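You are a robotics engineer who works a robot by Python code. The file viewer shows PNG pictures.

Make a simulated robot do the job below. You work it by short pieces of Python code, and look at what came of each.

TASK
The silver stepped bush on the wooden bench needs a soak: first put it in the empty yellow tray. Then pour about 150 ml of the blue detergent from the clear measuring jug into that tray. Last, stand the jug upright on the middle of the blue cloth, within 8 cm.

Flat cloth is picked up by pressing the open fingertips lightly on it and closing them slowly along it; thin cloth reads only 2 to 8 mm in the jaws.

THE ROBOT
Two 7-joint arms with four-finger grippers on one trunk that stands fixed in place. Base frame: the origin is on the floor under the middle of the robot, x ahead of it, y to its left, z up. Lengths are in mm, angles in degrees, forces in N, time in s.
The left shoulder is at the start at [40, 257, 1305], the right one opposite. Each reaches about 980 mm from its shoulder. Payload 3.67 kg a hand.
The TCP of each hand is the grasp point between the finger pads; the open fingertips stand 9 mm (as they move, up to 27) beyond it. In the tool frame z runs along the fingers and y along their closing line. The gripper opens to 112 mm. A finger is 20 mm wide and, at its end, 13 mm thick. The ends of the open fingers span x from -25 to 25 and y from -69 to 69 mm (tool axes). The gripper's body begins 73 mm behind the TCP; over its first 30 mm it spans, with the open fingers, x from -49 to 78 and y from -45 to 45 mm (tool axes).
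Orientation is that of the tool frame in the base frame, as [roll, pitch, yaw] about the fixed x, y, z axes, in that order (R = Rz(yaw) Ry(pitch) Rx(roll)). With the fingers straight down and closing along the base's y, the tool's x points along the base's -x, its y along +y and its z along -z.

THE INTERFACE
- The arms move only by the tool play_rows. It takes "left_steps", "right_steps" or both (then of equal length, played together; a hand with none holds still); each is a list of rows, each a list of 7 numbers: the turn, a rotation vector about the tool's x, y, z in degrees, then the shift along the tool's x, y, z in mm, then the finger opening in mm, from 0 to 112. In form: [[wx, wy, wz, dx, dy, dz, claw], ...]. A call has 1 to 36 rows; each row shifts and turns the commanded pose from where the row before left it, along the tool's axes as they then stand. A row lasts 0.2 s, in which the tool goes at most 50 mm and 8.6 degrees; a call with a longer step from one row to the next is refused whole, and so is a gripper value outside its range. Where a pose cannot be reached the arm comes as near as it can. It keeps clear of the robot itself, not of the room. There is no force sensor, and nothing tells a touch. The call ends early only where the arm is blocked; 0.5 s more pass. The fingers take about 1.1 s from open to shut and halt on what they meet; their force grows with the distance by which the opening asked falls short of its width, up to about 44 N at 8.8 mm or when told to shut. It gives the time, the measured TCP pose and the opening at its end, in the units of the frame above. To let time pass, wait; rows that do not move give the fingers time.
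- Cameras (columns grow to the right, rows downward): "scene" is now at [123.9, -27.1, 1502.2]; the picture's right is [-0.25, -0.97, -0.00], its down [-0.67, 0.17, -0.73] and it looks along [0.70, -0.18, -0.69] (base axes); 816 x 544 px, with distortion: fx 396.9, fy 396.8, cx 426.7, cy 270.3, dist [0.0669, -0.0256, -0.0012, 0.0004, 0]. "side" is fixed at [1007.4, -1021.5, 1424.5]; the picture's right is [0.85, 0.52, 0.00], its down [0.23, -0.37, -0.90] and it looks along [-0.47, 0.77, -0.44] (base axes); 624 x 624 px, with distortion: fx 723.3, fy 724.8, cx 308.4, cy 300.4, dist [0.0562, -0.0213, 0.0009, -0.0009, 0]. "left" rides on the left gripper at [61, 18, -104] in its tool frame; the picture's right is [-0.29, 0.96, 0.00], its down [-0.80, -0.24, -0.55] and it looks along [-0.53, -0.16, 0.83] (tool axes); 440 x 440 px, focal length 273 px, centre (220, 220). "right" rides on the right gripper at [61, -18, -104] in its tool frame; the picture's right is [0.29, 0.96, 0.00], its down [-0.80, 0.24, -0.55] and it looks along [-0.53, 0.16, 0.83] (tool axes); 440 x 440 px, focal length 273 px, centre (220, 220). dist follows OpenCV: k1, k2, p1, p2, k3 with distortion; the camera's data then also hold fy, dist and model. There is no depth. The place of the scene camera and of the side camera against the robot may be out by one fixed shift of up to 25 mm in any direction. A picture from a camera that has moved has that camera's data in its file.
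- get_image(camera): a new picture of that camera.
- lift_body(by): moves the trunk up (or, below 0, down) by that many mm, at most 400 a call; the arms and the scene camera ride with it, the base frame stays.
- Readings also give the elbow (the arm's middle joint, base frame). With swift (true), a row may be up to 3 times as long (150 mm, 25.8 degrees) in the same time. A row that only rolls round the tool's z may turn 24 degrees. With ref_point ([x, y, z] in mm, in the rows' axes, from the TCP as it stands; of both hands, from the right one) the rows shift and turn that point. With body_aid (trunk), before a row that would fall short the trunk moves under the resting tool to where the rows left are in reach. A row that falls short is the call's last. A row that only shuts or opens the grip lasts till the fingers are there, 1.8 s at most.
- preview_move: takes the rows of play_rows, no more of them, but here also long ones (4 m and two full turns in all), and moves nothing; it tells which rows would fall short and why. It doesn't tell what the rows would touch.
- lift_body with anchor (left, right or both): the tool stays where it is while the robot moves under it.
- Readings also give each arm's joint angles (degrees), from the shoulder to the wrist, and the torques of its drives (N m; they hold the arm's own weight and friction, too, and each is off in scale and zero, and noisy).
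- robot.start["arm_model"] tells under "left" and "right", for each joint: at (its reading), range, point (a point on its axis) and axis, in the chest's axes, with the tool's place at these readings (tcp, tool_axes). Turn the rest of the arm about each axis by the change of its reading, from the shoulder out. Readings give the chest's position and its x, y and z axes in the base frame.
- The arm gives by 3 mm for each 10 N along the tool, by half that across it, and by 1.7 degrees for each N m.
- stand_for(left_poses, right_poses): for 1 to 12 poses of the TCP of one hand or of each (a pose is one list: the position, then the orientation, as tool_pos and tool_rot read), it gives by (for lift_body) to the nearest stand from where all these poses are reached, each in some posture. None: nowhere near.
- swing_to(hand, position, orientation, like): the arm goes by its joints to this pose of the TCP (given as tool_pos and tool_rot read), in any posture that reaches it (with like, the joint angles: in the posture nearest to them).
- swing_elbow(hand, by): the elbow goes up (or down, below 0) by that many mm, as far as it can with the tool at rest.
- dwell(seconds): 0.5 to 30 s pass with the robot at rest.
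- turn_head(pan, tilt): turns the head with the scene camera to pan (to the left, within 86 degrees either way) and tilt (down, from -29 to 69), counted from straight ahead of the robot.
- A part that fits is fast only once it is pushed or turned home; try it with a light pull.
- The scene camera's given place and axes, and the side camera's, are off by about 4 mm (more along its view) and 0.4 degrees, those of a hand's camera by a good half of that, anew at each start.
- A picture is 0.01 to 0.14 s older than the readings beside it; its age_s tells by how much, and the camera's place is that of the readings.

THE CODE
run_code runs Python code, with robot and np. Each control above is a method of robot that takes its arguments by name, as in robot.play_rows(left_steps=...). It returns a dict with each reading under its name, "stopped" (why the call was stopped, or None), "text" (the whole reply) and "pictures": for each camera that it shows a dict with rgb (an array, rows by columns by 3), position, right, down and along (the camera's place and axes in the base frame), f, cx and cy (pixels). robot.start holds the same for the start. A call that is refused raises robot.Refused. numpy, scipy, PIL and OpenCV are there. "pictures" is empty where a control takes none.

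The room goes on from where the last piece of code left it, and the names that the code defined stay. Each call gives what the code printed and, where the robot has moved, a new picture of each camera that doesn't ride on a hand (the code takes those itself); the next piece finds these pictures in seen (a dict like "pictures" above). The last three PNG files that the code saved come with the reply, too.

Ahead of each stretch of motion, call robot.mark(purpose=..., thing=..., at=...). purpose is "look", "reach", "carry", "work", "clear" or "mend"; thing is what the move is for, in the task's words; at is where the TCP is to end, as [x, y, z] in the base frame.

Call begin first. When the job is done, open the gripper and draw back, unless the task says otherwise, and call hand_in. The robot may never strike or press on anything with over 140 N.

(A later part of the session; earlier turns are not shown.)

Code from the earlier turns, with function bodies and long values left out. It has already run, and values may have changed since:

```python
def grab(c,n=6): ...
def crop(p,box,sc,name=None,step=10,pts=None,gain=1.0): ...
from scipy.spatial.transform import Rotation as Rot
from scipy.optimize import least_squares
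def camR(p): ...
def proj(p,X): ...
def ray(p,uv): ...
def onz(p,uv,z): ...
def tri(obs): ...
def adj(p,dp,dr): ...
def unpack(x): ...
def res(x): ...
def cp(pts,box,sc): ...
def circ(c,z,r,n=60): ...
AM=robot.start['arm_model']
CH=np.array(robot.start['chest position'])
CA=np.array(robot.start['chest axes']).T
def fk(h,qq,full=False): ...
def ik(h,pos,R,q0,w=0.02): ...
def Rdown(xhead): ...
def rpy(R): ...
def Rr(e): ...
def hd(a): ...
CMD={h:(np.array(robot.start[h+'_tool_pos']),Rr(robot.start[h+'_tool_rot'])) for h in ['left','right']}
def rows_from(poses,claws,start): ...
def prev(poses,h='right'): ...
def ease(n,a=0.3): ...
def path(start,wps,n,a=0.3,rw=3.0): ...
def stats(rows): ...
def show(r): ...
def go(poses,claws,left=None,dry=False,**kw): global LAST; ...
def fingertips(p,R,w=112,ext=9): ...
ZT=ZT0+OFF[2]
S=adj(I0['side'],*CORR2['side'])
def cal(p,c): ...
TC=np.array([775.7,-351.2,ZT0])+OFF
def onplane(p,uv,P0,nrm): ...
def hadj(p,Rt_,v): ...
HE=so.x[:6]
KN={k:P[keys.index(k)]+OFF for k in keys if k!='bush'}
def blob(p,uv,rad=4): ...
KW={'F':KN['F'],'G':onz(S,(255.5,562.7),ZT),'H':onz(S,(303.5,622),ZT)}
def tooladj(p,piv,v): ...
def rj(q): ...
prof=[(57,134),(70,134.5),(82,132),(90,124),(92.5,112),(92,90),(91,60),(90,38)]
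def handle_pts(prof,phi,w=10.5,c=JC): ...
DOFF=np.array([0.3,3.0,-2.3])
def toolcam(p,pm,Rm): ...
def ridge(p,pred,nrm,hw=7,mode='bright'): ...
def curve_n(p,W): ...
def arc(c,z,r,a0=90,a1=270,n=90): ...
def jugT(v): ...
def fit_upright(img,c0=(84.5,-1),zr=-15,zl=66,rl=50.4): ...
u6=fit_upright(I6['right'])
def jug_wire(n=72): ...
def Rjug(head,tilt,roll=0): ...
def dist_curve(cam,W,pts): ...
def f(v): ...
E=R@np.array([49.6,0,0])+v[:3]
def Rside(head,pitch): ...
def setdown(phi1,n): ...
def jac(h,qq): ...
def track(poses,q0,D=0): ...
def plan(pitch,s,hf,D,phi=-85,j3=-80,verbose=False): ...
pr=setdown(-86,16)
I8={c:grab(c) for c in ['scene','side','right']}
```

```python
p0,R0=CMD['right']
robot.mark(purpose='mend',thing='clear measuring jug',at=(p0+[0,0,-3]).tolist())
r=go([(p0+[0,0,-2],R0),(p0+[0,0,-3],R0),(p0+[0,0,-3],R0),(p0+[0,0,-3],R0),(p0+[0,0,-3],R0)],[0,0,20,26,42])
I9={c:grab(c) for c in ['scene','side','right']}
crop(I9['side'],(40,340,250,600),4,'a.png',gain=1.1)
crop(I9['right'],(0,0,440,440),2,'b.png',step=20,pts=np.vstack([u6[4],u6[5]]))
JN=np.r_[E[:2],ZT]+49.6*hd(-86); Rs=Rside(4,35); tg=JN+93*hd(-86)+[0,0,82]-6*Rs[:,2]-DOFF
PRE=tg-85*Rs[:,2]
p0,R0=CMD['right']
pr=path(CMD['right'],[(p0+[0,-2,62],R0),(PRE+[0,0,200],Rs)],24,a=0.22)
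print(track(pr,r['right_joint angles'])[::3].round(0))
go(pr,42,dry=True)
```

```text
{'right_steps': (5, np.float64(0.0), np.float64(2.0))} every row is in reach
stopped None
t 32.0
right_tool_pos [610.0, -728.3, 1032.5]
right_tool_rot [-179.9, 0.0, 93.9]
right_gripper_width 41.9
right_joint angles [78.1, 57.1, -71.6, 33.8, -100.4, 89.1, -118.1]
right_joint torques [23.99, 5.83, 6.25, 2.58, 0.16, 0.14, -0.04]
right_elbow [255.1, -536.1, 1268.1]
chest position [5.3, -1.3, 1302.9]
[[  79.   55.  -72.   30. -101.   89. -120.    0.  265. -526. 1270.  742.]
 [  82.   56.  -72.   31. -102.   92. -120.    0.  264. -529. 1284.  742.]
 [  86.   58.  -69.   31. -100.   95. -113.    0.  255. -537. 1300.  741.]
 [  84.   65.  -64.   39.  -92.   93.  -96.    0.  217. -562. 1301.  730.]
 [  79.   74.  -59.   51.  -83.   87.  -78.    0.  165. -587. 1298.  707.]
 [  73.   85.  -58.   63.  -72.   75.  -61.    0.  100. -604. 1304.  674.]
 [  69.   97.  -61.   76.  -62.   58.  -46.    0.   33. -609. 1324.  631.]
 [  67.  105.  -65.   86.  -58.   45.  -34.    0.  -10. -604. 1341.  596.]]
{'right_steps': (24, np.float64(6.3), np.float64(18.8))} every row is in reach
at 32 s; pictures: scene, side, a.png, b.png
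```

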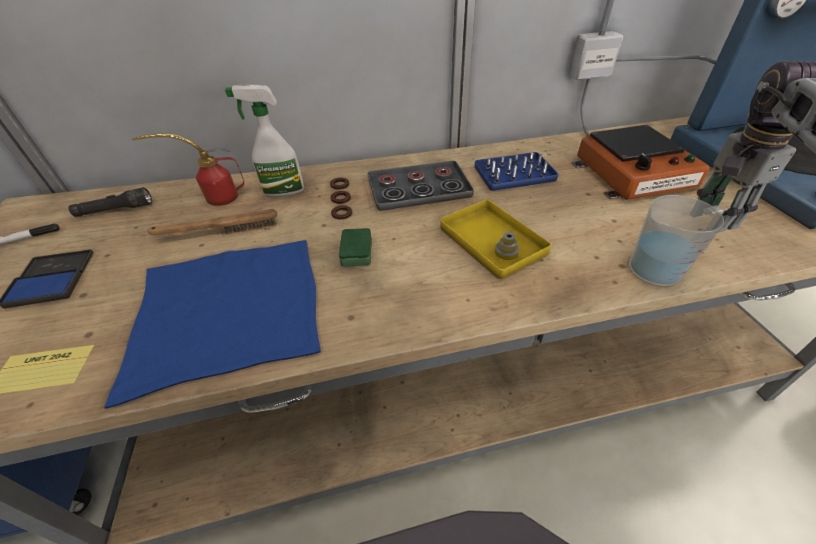

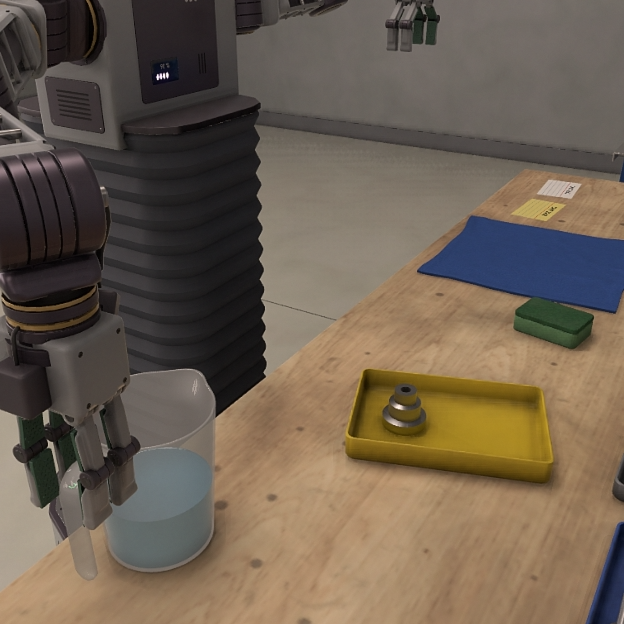

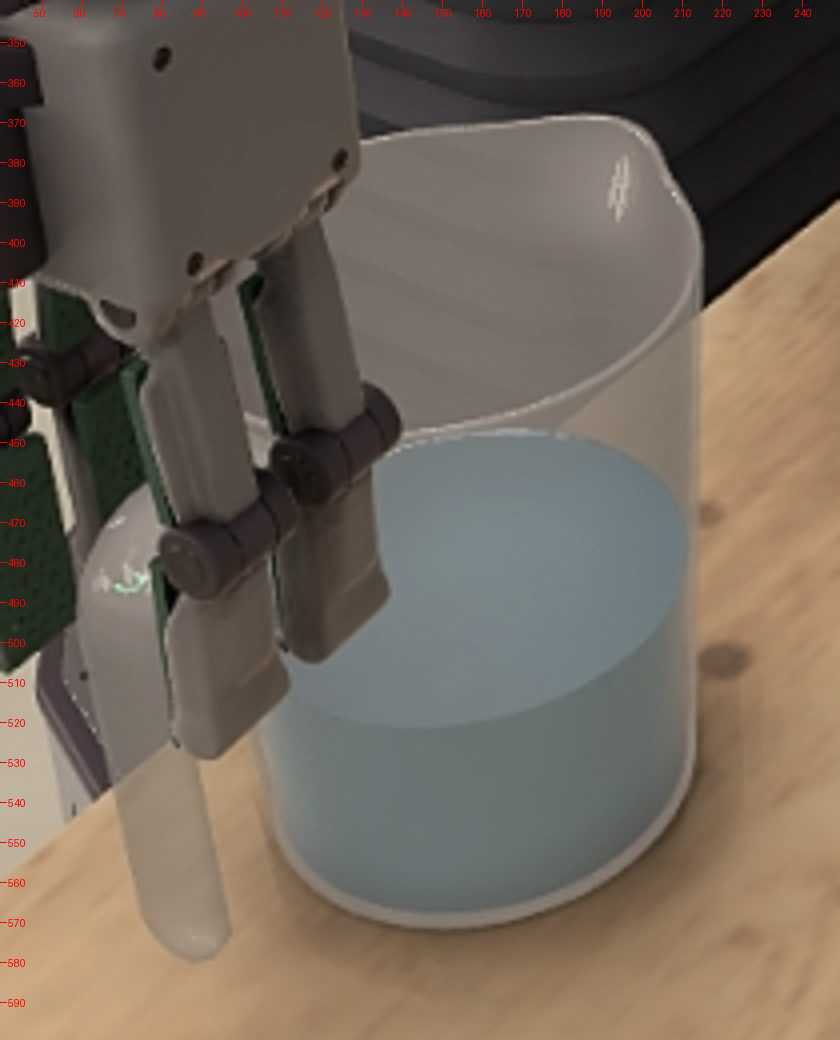

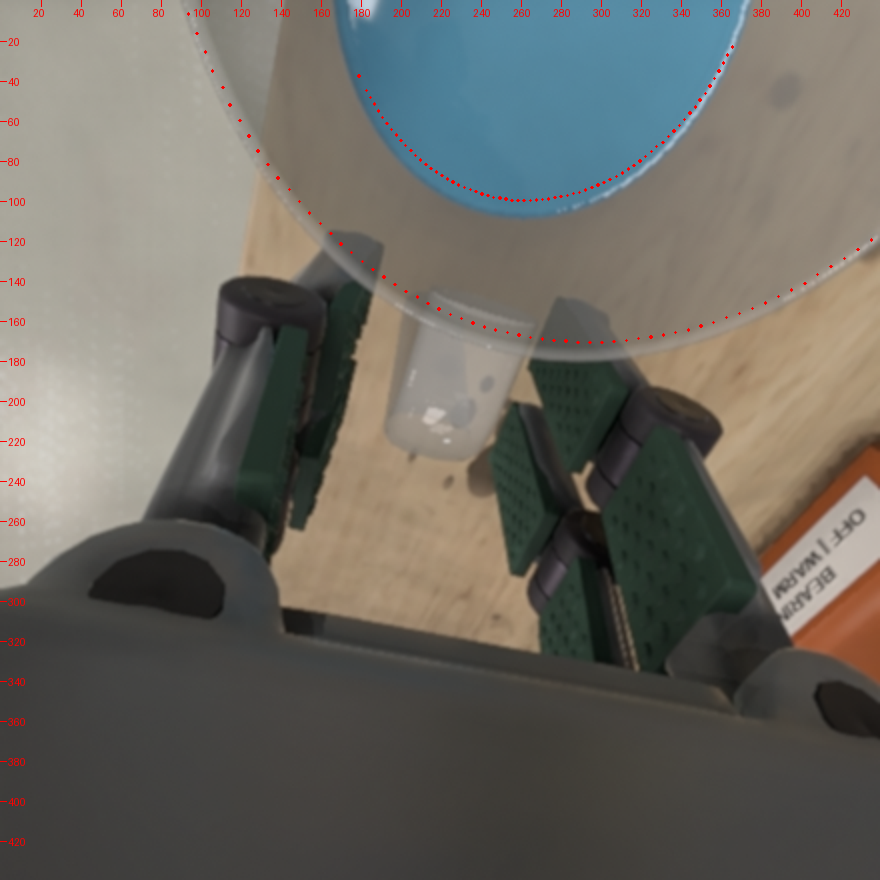

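```python
p0,R0=CMD['right']
pr=path(CMD['right'],[(p0+[-1,-4,62],R0),(PRE+[0,0,200],Rs)],22,a=0.22)
robot.mark(purpose='mend',thing='clear measuring jug',at=tg.tolist())
r=go(pr,42)
I10={c:grab(c) for c in ['scene','side','right']}
crop(I10['side'],(40,340,250,600),5,'a.png',gain=1.1)
crop(I10['right'],(0,0,440,440),2,'b.png',step=20)
crop(I10['scene'],(610,170,760,300),8,'c.png')
```

```text
{'right_steps': (22, np.float64(6.9), np.float64(20.3))} every row is in reach
stopped None
t 36.8
right_tool_pos [536.1, -740.5, 1237.3]
right_tool_rot [-179.9, -55.0, 4.4]
right_gripper_width 41.9
right_joint angles [67.2, 106.2, -65.5, 87.2, -57.3, 42.8, -33.1]
right_joint torques [8.77, 11.84, 13.46, -0.51, 0.61, -0.98, 0.0]
right_elbow [-18.6, -602.1, 1345.7]
chest position [2.5, -1.2, 1303.3]
at 37 s; pictures: scene, side, a.png, b.png, c.png
```

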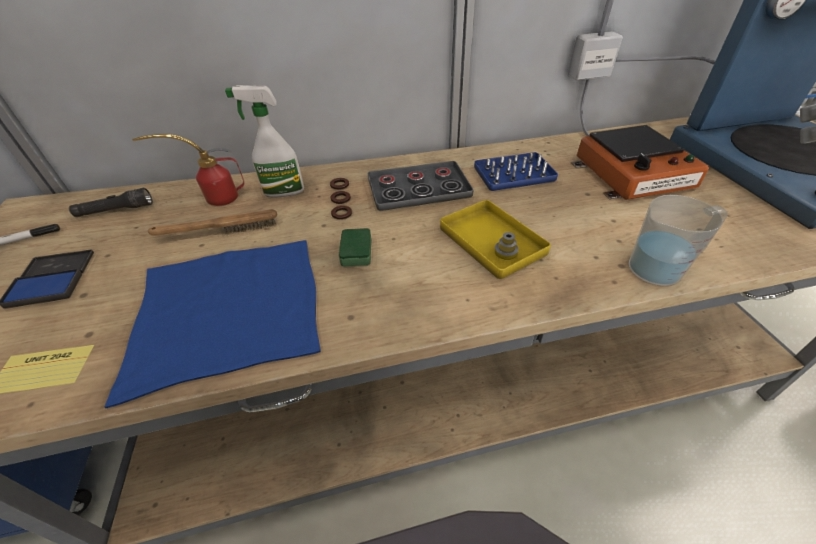

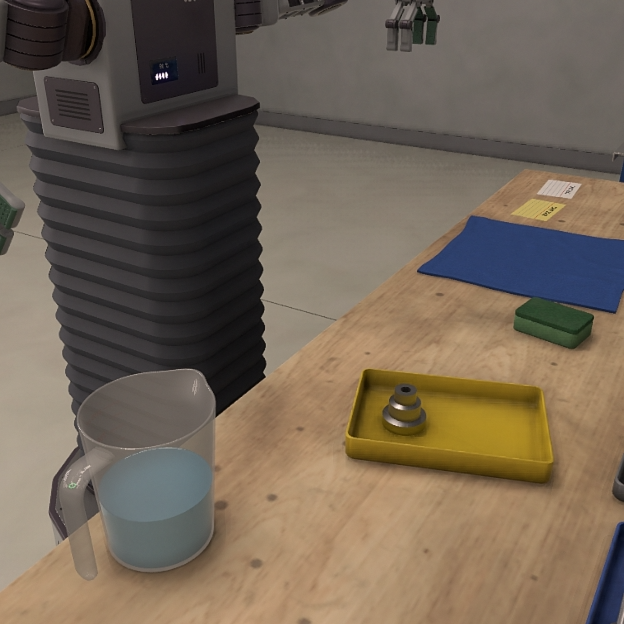

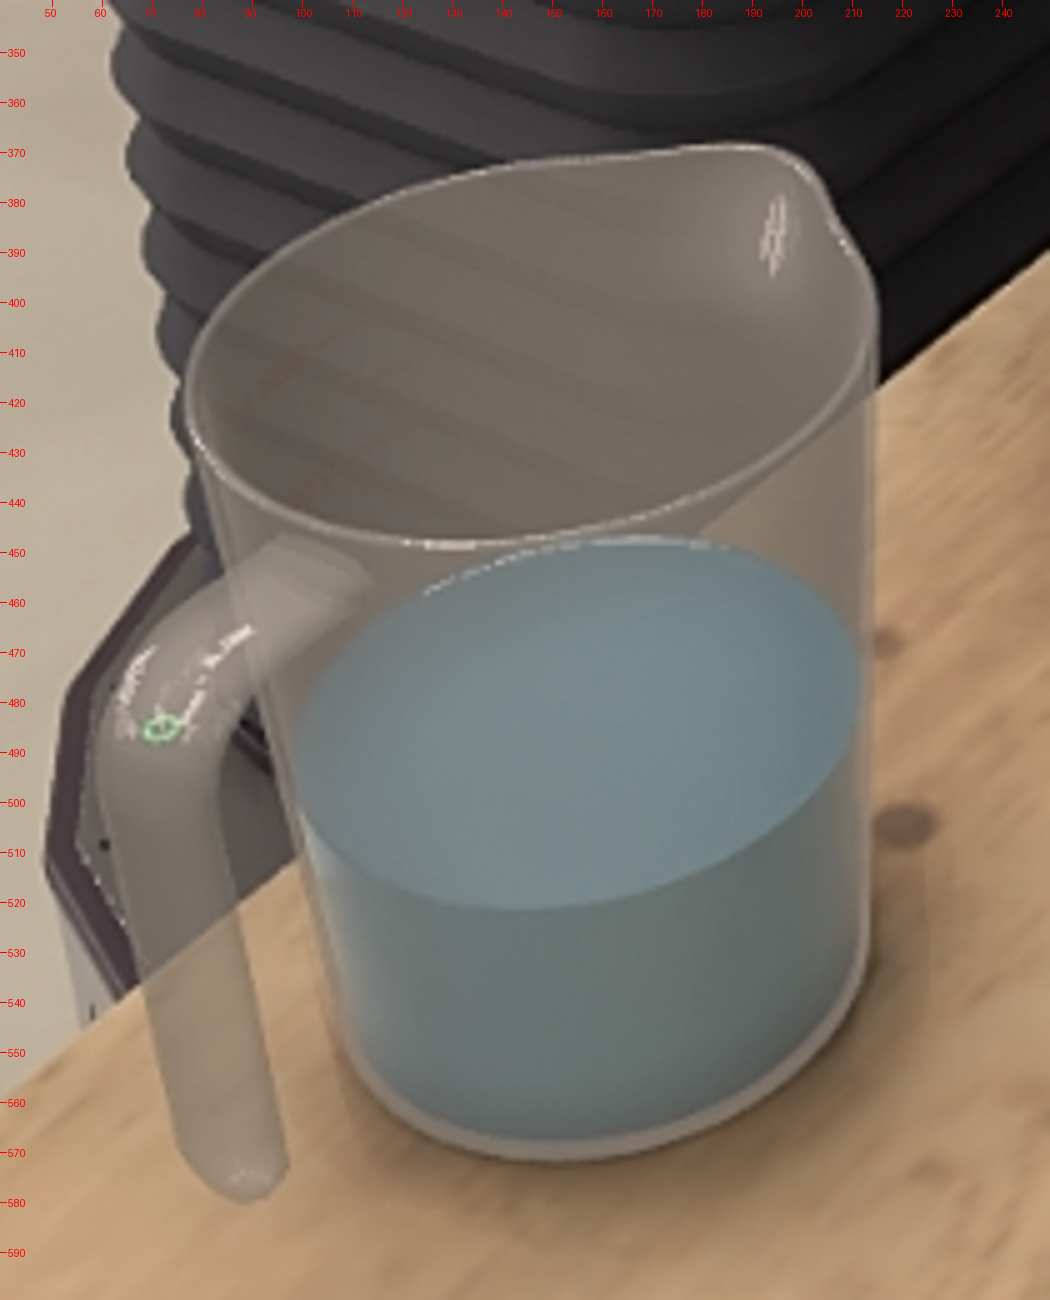

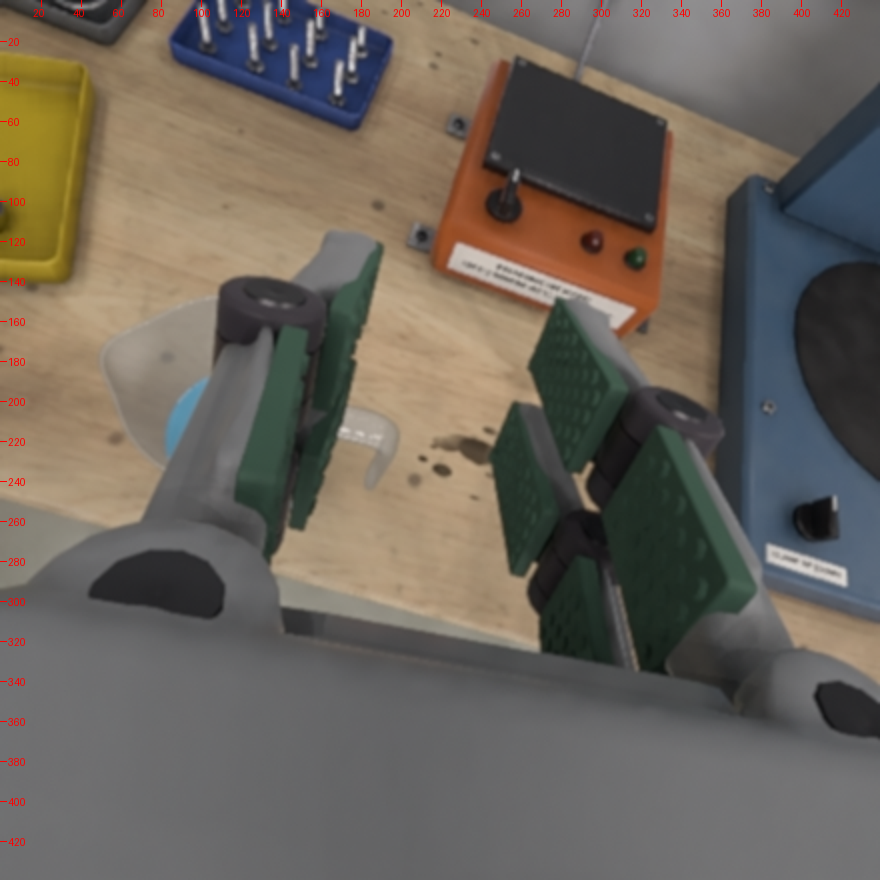

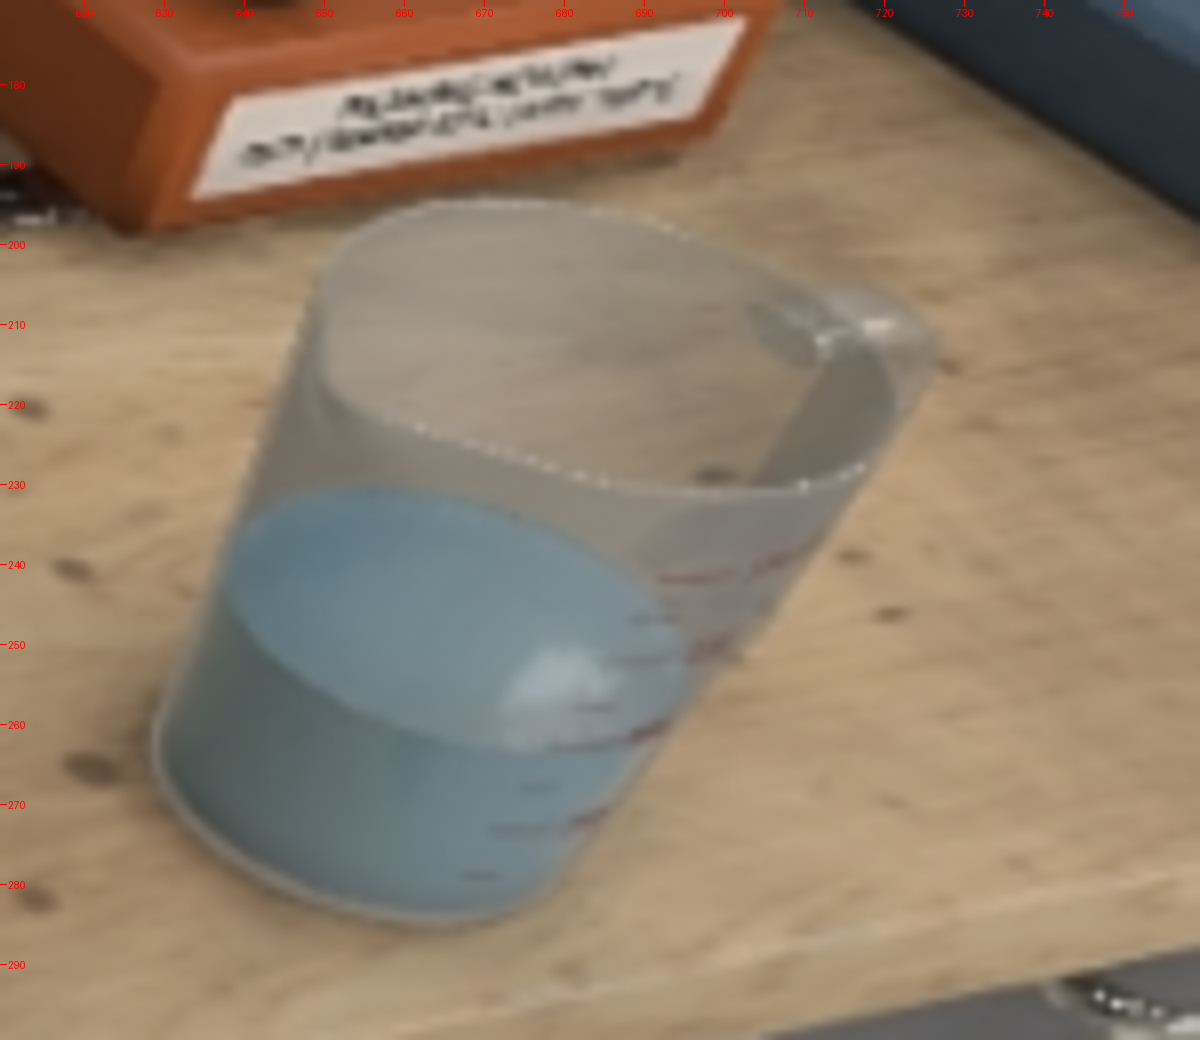

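```python
def anchor(p):
    c=cal(p,'scene'); ks=[k for k in 'ABCDF']; ob=[blob(c,proj(c,KN[k])[0],3) for k in ks]
    f=lambda v: np.r_[np.concatenate([(proj(adj(c,v[:3],v[3:]),KN[k])[0]-o)/0.3 for k,o in zip(ks,ob)]),v[:3]/2.5,v[3:]/0.1]
    so=least_squares(f,np.zeros(6),loss='soft_l1'); print('anchor',so.x,so.fun[:10].round(1)); return adj(c,so.x[:3],so.x[3:])
Sc=anchor(I10['scene'])
b=(40,340)
rimA=cp([(188,400),(205,455),(260,505),(350,535),(450,545),(560,535),(680,502),(780,448),(850,380),(873,320),(215,330),(290,250),(390,198),(500,167)],b,5)
spA=cp([(620,156),(720,147),(770,150),(810,175),(845,245)],b,5)
liqA=cp([(297,760),(310,830),(380,885),(520,909),(650,893),(770,835),(845,750),(862,680),(830,605),(760,557),(660,540),(540,548),(430,592),(340,665)],b,5)
botA=cp([(350,1060),(390,1110),(470,1150),(560,1162),(680,1143),(790,1085),(850,1020),(868,950)],b,5)
b2=(610,170)
rimB=cp([(330,265),(380,222),(470,203),(570,208),(670,229),(780,277),(870,345),(897,410),(862,468),(805,487),(700,492),(603,483)],b2,8)
liqB=cp([(230,570),(255,518),(350,485),(460,497),(580,545),(665,615),(688,675),(650,725),(520,750),(400,732),(290,670)],b2,8)
botB=cp([(153,740),(175,805),(250,872),(350,915),(440,926),(510,912)],b2,8)
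def rj(q):
    c=q[:2]; r=[]
    for cam,pts,z,R,sg in [(S,botA,ZT+1,q[2],.7),(S,rimA,q[3],q[4],.7),(S,liqA,q[5],q[6],.7),(Sc,rimB,q[3],q[4],1.2),(Sc,liqB,q[5],q[6],1.2),(Sc,botB,ZT+1,q[2],1.2)]:
        r+=[(np.linalg.norm(onz(cam,uv,z)[:2]-c)-R)/sg for uv in pts]
    return r
so=least_squares(rj,np.r_[JN[:2],50,ZT+143,58.6,ZT+60,50.7]); q=so.x; print(q,q[3]-ZT,q[5]-ZT,so.cost)
JN=np.r_[q[:2],ZT]
for uv in spA:
    X=onz(S,uv,q[3]); d=X[:2]-q[:2]; print(np.linalg.norm(d).round(1),np.degrees(np.arctan2(d[1],d[0])).round(1),end=' | ')
def on_cone(cam,uv,c,r0=49.6,r1=59.3,far=False):
    d=ray(cam,uv); t=np.linspace(200,1400,24001); X=cam['position']+t[:,None]*d
    g=np.hypot(X[:,0]-c[0],X[:,1]-c[1])-(r0+(r1-r0)*(X[:,2]-c[2])/144); i=np.where(np.diff(np.sign(g)))[0]; return X[i[-1 if far else 0]]
marks=cp([(480,876),(515,830),(540,788),(575,747),(597,707),(635,662),(655,619),(690,579)],b2,8)
print(); mh=[]
for uv in marks:
    X=on_cone(Sc,uv,JN); mh.append(X[2]-ZT); print((X[2]-ZT).round(1),np.degrees(np.arctan2(X[1]-JN[1],X[0]-JN[0])).round(),end=' | ')
def Vup(h,r0=47.3,r1=56.8,zb=3): 
    rr=r0+(r1-r0)*(h-zb)/(144-zb); return np.pi*(h-zb)*(r0*r0+r0*rr+rr*rr)/3000
print(); print([round(Vup(h)) for h in mh], Vup(q[5]-ZT))
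for ph in [-86]:
    W=handle_pts(prof,ph,w=11,c=JN)
    crop(I10['side'],(40,340,250,600),5,'a.png',gain=1.1,pts=proj(S,np.vstack([W,circ(JN,q[3],q[4]),circ(JN,q[5],q[6]),circ(JN,ZT+1,q[2])])))
    crop(I10['scene'],(610,170,760,300),8,'c.png',pts=proj(Sc,np.vstack([W,circ(JN,q[3],q[4]),circ(JN,q[5],q[6]),circ(JN,ZT+1,q[2])])))
```

```text
anchor [ 0.65 -0.28 -0.22  0.01 -0.01  0.  ] [ 0.4 -0.1 -0.2  0.2  0.2 -0.2 -0.1 -0.1 -0.3  0.2]
[ 606.33 -643.82   49.24 1044.89   58.16  961.91   51.26] 144.58290576010052 61.6041932582807 23.77621990837177
59.9 118.3 | 66.6 102.4 | 69.4 94.5 | 66.5 84.1 | 57.7 61.5 | 
19.8 169.0 | 36.6 170.0 | 51.7 169.0 | 65.8 170.0 | 79.3 169.0 | 93.9 170.0 | 107.8 168.0 | 120.0 170.0 | 
[121, 248, 366, 482, 597, 725, 852, 967] 447.25069851396324
at 37 s; pictures: a.png, c.png
```

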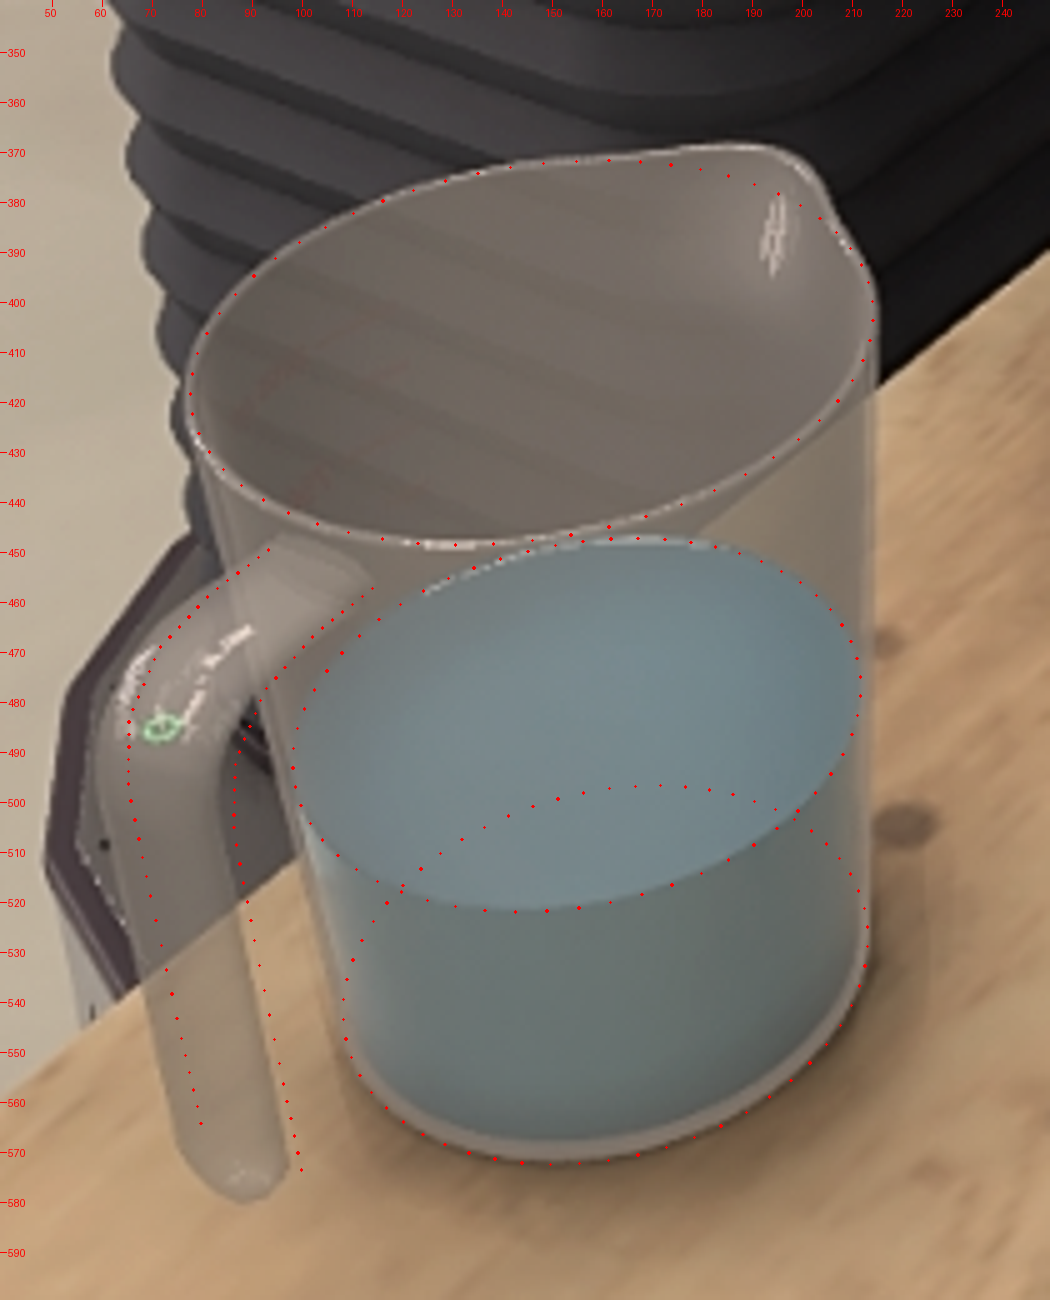

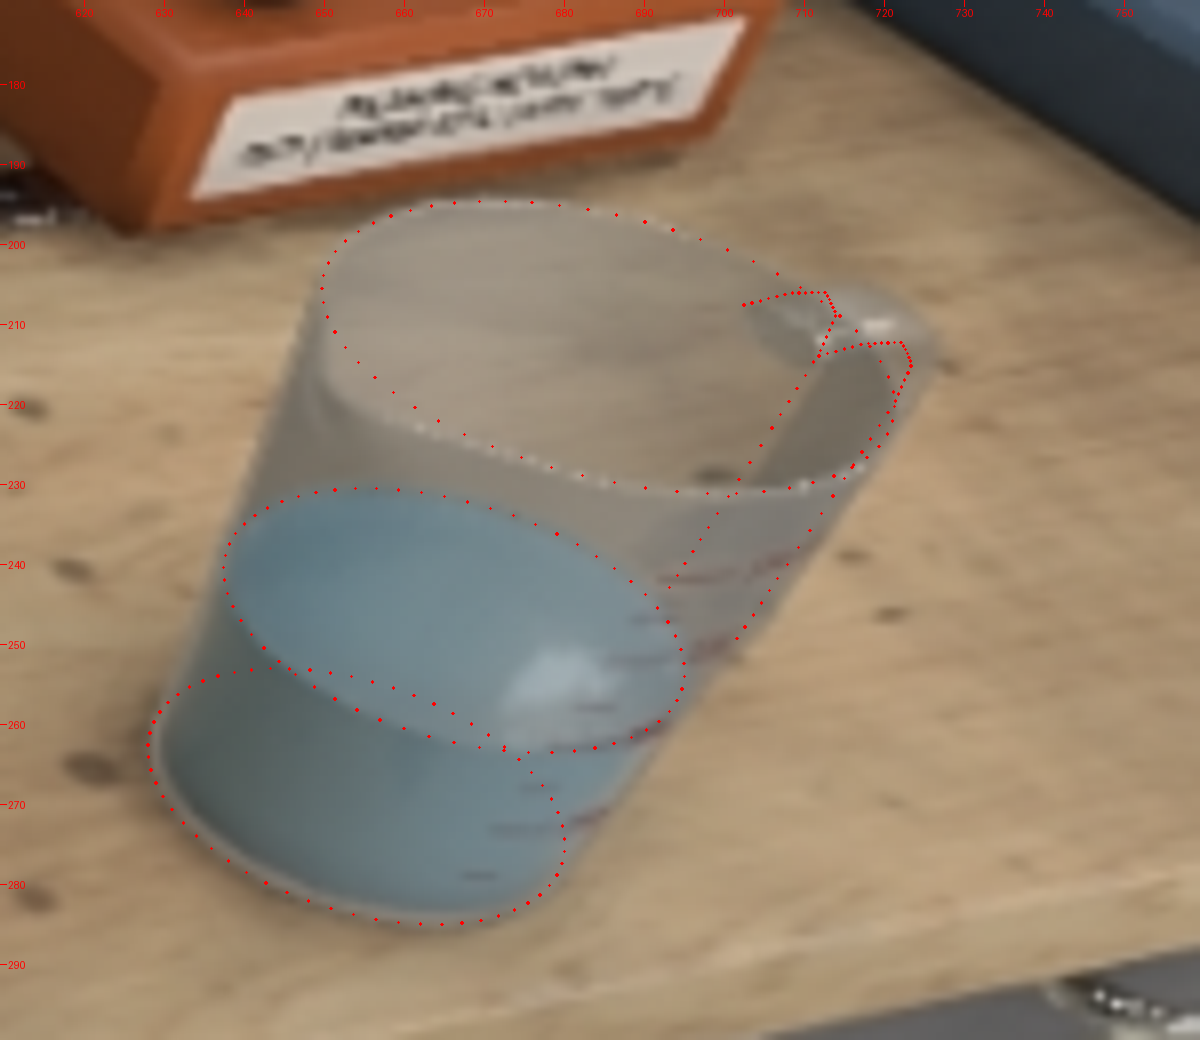

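```python
robot.mark(purpose='mend',thing='clear measuring jug',at=tg.tolist())
z0=r['right_tool_pos'][2]
r=robot.lift_body(by=-200); show(r); print(r['left_tool_pos'])
for h in CMD: CMD[h]=(CMD[h][0]+[0,0,-200],CMD[h][1])
print(CMD['right'][0])
I11={c:grab(c) for c in ['scene','side','right']}
crop(I11['side'],(0,340,250,600),4,'a.png',gain=1.1)
crop(I11['right'],(0,0,440,440),3,'b.png',step=20)
crop(I11['scene'],(640,90,816,240),6,'c.png')
```

```text
stopped None
t 39.7
right_tool_pos [536.8, -739.8, 1038.0]
right_tool_rot [-179.8, -55.0, 3.7]
right_gripper_width 41.9
right_joint angles [68.5, 106.1, -66.8, 87.5, -58.4, 42.5, -32.1]
right_joint torques [8.09, 10.46, 13.11, -0.7, 0.69, -1.07, -0.07]
right_elbow [-19.5, -603.7, 1144.5]
chest position [2.9, -2.3, 1107.1]
[367.0, 420.9, 1030.4]
[ 535.66 -740.07 1036.8 ]
at 40 s; pictures: scene, side, a.png, b.png, c.png
```

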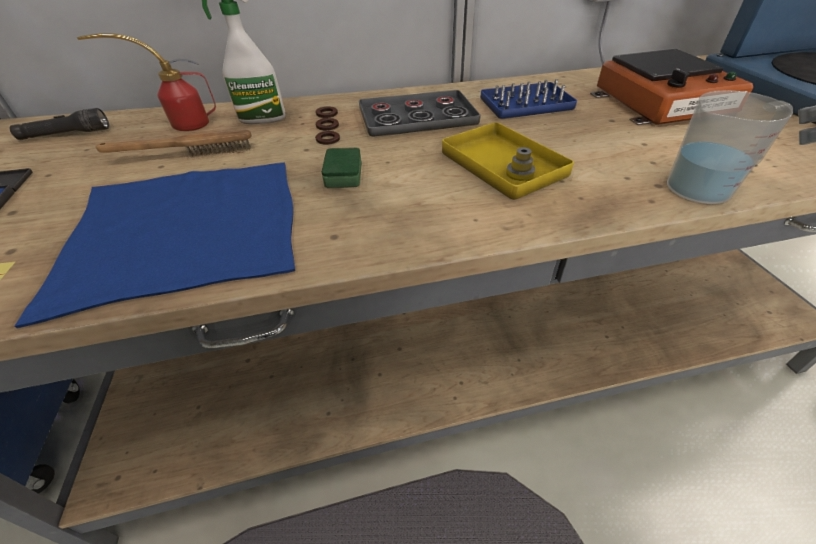

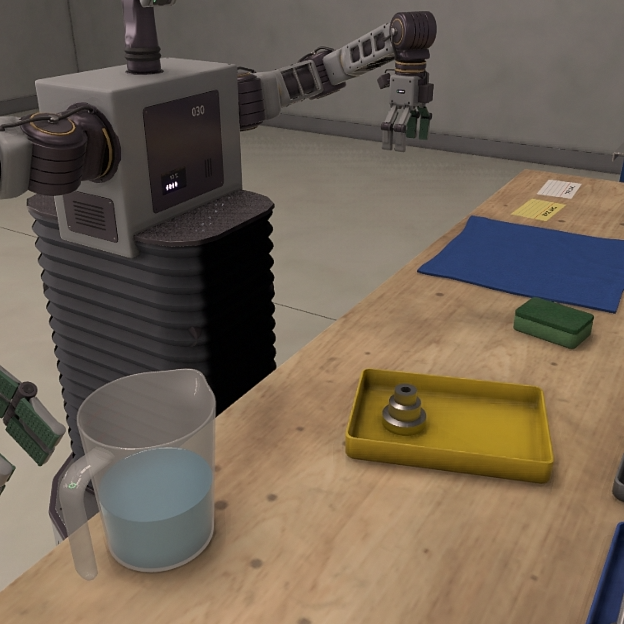

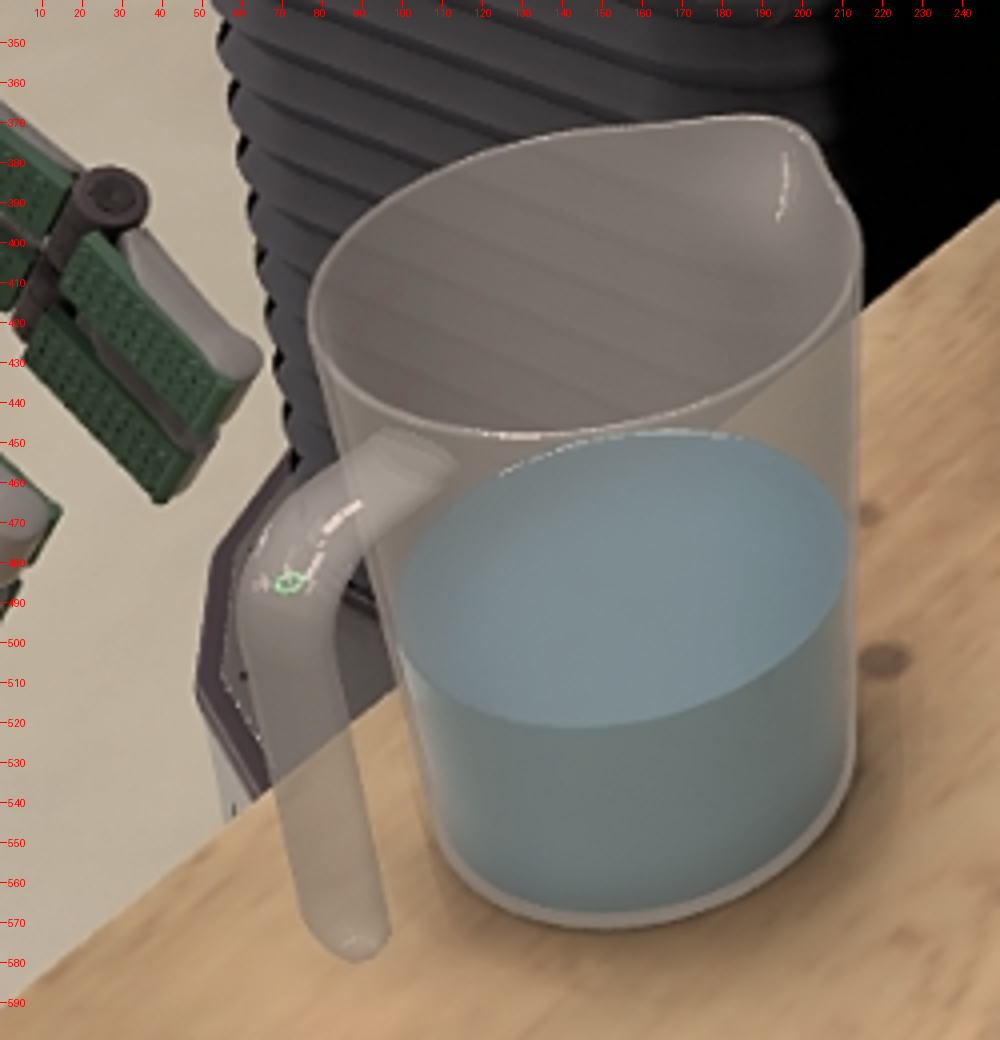

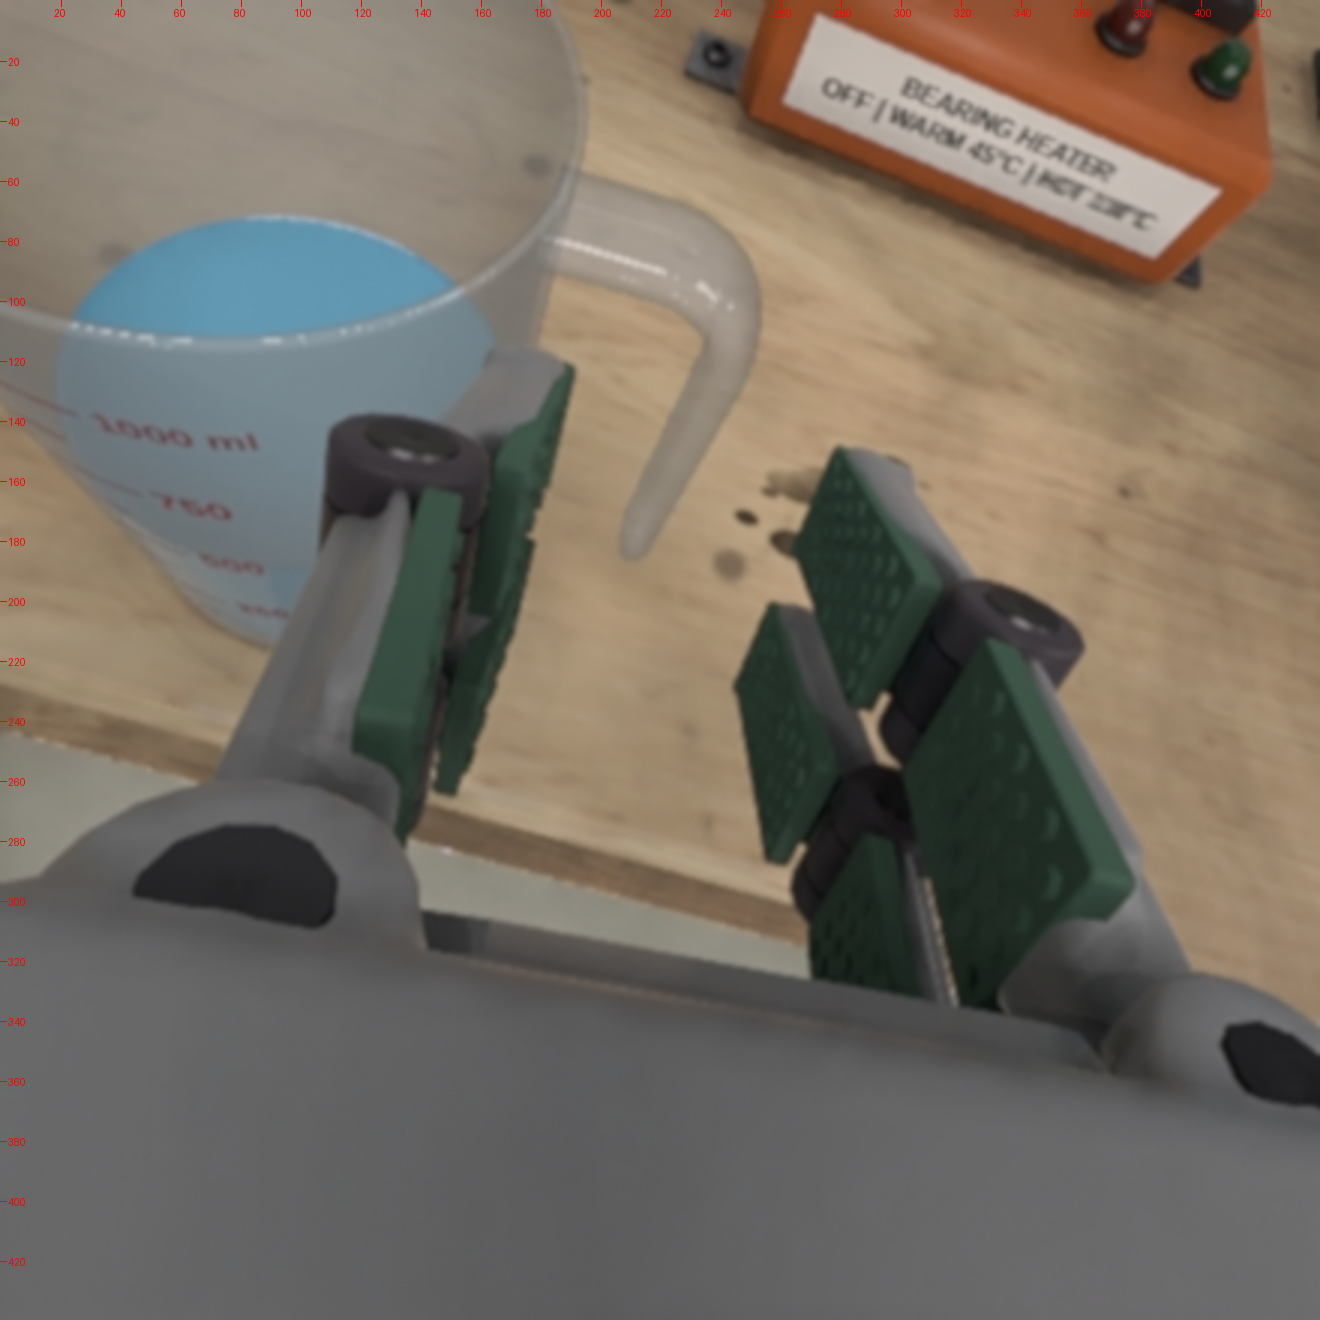

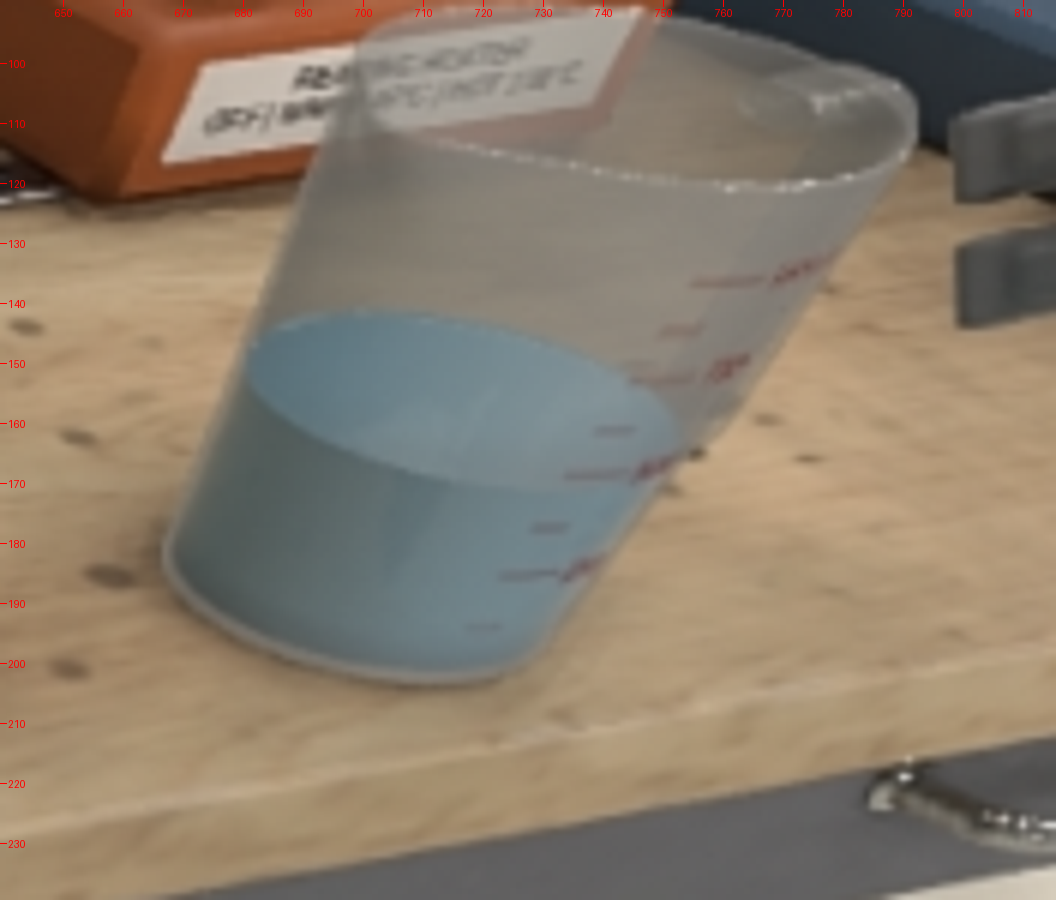

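```python
pm=np.array(r['right_tool_pos']);Rm=Rr(r['right_tool_rot'])
H11=hadj(I11['right'],Rm,HE)
rimH=cp([(5,313),(75,327),(160,341),(230,343),(300,337),(370,322),(450,294),(520,245),(568,180),(584,110),(573,50),(550,5)],(0,0),3)
liqH=cp([(57,385),(75,305),(130,255),(200,225),(280,217),(350,227),(420,258),(470,300),(492,340)],(0,0),3)
botH=cp([(200,605),(235,632),(268,646)],(0,0),3)
tipsS=[((57,433.5),(25,-1)),((39.5,464.5),(-25,-1)),((15,467),(25,1))]
def f(v):
    Hc=tooladj(H11,pm,v); Rt_=Rot.from_rotvec(np.radians(v[3:])).as_matrix()@Rm
    return np.r_[[(np.linalg.norm(onz(Hc,uv,q[3])[:2]-q[:2])-58.3)/.4 for uv in rimH],[(np.linalg.norm(onz(Hc,uv,q[5])[:2]-q[:2])-51)/.6 for uv in liqH],[(np.linalg.norm(onz(Hc,uv,ZT+1)[:2]-q[:2])-49.6)/1 for uv in botH],
      (proj(Hc,KW['H'])[0]-(178.7,54.7))/1.,(proj(Hc,KW['G'])[0]-(38.5,84))/2.,
      np.concatenate([(proj(S,pm+v[:3]+Rt_@np.array([x,y*21.3,26.3]))[0]-uv)/1.5 for uv,(x,y) in tipsS]),v[:3]/4,v[3:]/0.5]
so=least_squares(f,np.zeros(6),loss='soft_l1'); vv=so.x; print(vv,so.fun.round(1))
Hc=tooladj(H11,pm,vv); Rt_=Rot.from_rotvec(np.radians(vv[3:])).as_matrix()@Rm
PH=-86.0; nrm=hd(PH+90)
outer=cp([(760,310),(755,350),(735,400),(700,460),(670,510),(650,548)],(0,0),3); inner=cp([(707,340),(690,385),(660,445),(635,495),(620,540)],(0,0),3)
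for nm,pts in [('outer',outer),('inner',inner),('tip',cp([(634,561)],(0,0),3))]:
    print(nm,[(round(float((X-JN)@hd(PH)),1),round(float(X[2]-ZT))) for X in [onplane(Hc,uv,JN,nrm) for uv in pts]])
print('top',[(round(float((X-JN)@hd(PH)),1),round(float(X[2]-ZT))) for X in [onplane(Hc,uv,JN+11*nrm,nrm) for uv in cp([(590,173),(680,200),(730,235)],(0,0),3)]])
print('under',[(round(float((X-JN)@hd(PH)),1),round(float(X[2]-ZT))) for X in [onplane(Hc,uv,JN-9*nrm,nrm) for uv in cp([(555,275),(640,293),(690,315)],(0,0),3)]])
for uvh,uvs in [((727/3,350/3),(71.5,505)),((634/3,548/3),(88,574))]:
    X=tri([(Hc,uvh),(S,uvs)]); print('tri',(X-JN)@hd(PH),(X-JN)@nrm,X[2]-ZT)
prof=[(57,134),(70,134.5),(84,133),(93,127),(97,116),(96.5,100),(95,70),(93.5,38)]
W=np.vstack([handle_pts(prof,PH,w=11,c=JN),circ(JN,q[3],58.3),circ(JN,q[5],51)])
crop(I11['right'],(0,0,300,260),4,'b.png',step=20,pts=proj(Hc,W))
crop(I11['side'],(0,340,250,600),4,'a.png',gain=1.1,pts=proj(S,np.vstack([W,fingertips(pm+vv[:3],Rt_,42.6,26.3)])))
```

```text
[ 1.05  3.87  0.11 -0.43  0.3  -0.06] [ 2.6  0.5  0.6  0.1 -0.5 -1.1 -0.2 -0.3  0.4  1.2  0.9 -0.2 -0.1  1.7  0.4 -0.  -0.5 -0.   0.1  0.9 -0.5 -0.5  0.6  1.1 -2.6 -0.5 45.3  1.4  0.9  2.5  0.4
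  1.5  1.3  0.1  0.3  1.   0.  -0.9  0.6 -0.1]
outer [(98.1, 127), (100.8, 116), (102.0, 100), (101.1, 75), (100.0, 49), (99.7, 26)]
inner [(90.8, 115), (91.2, 101), (90.2, 77), (89.2, 52), (90.2, 26)]
tip [(96.9, 15)]
top [(60.6, 134), (77.7, 135), (88.8, 131)]
under [(59.0, 128), (74.5, 130), (84.5, 129)]
tri 96.71623177822164 0.6936909195979379 112.464037566652
tri 92.70593709638348 -3.542695905148273 31.2160799940051
at 40 s; pictures: b.png, a.png
```

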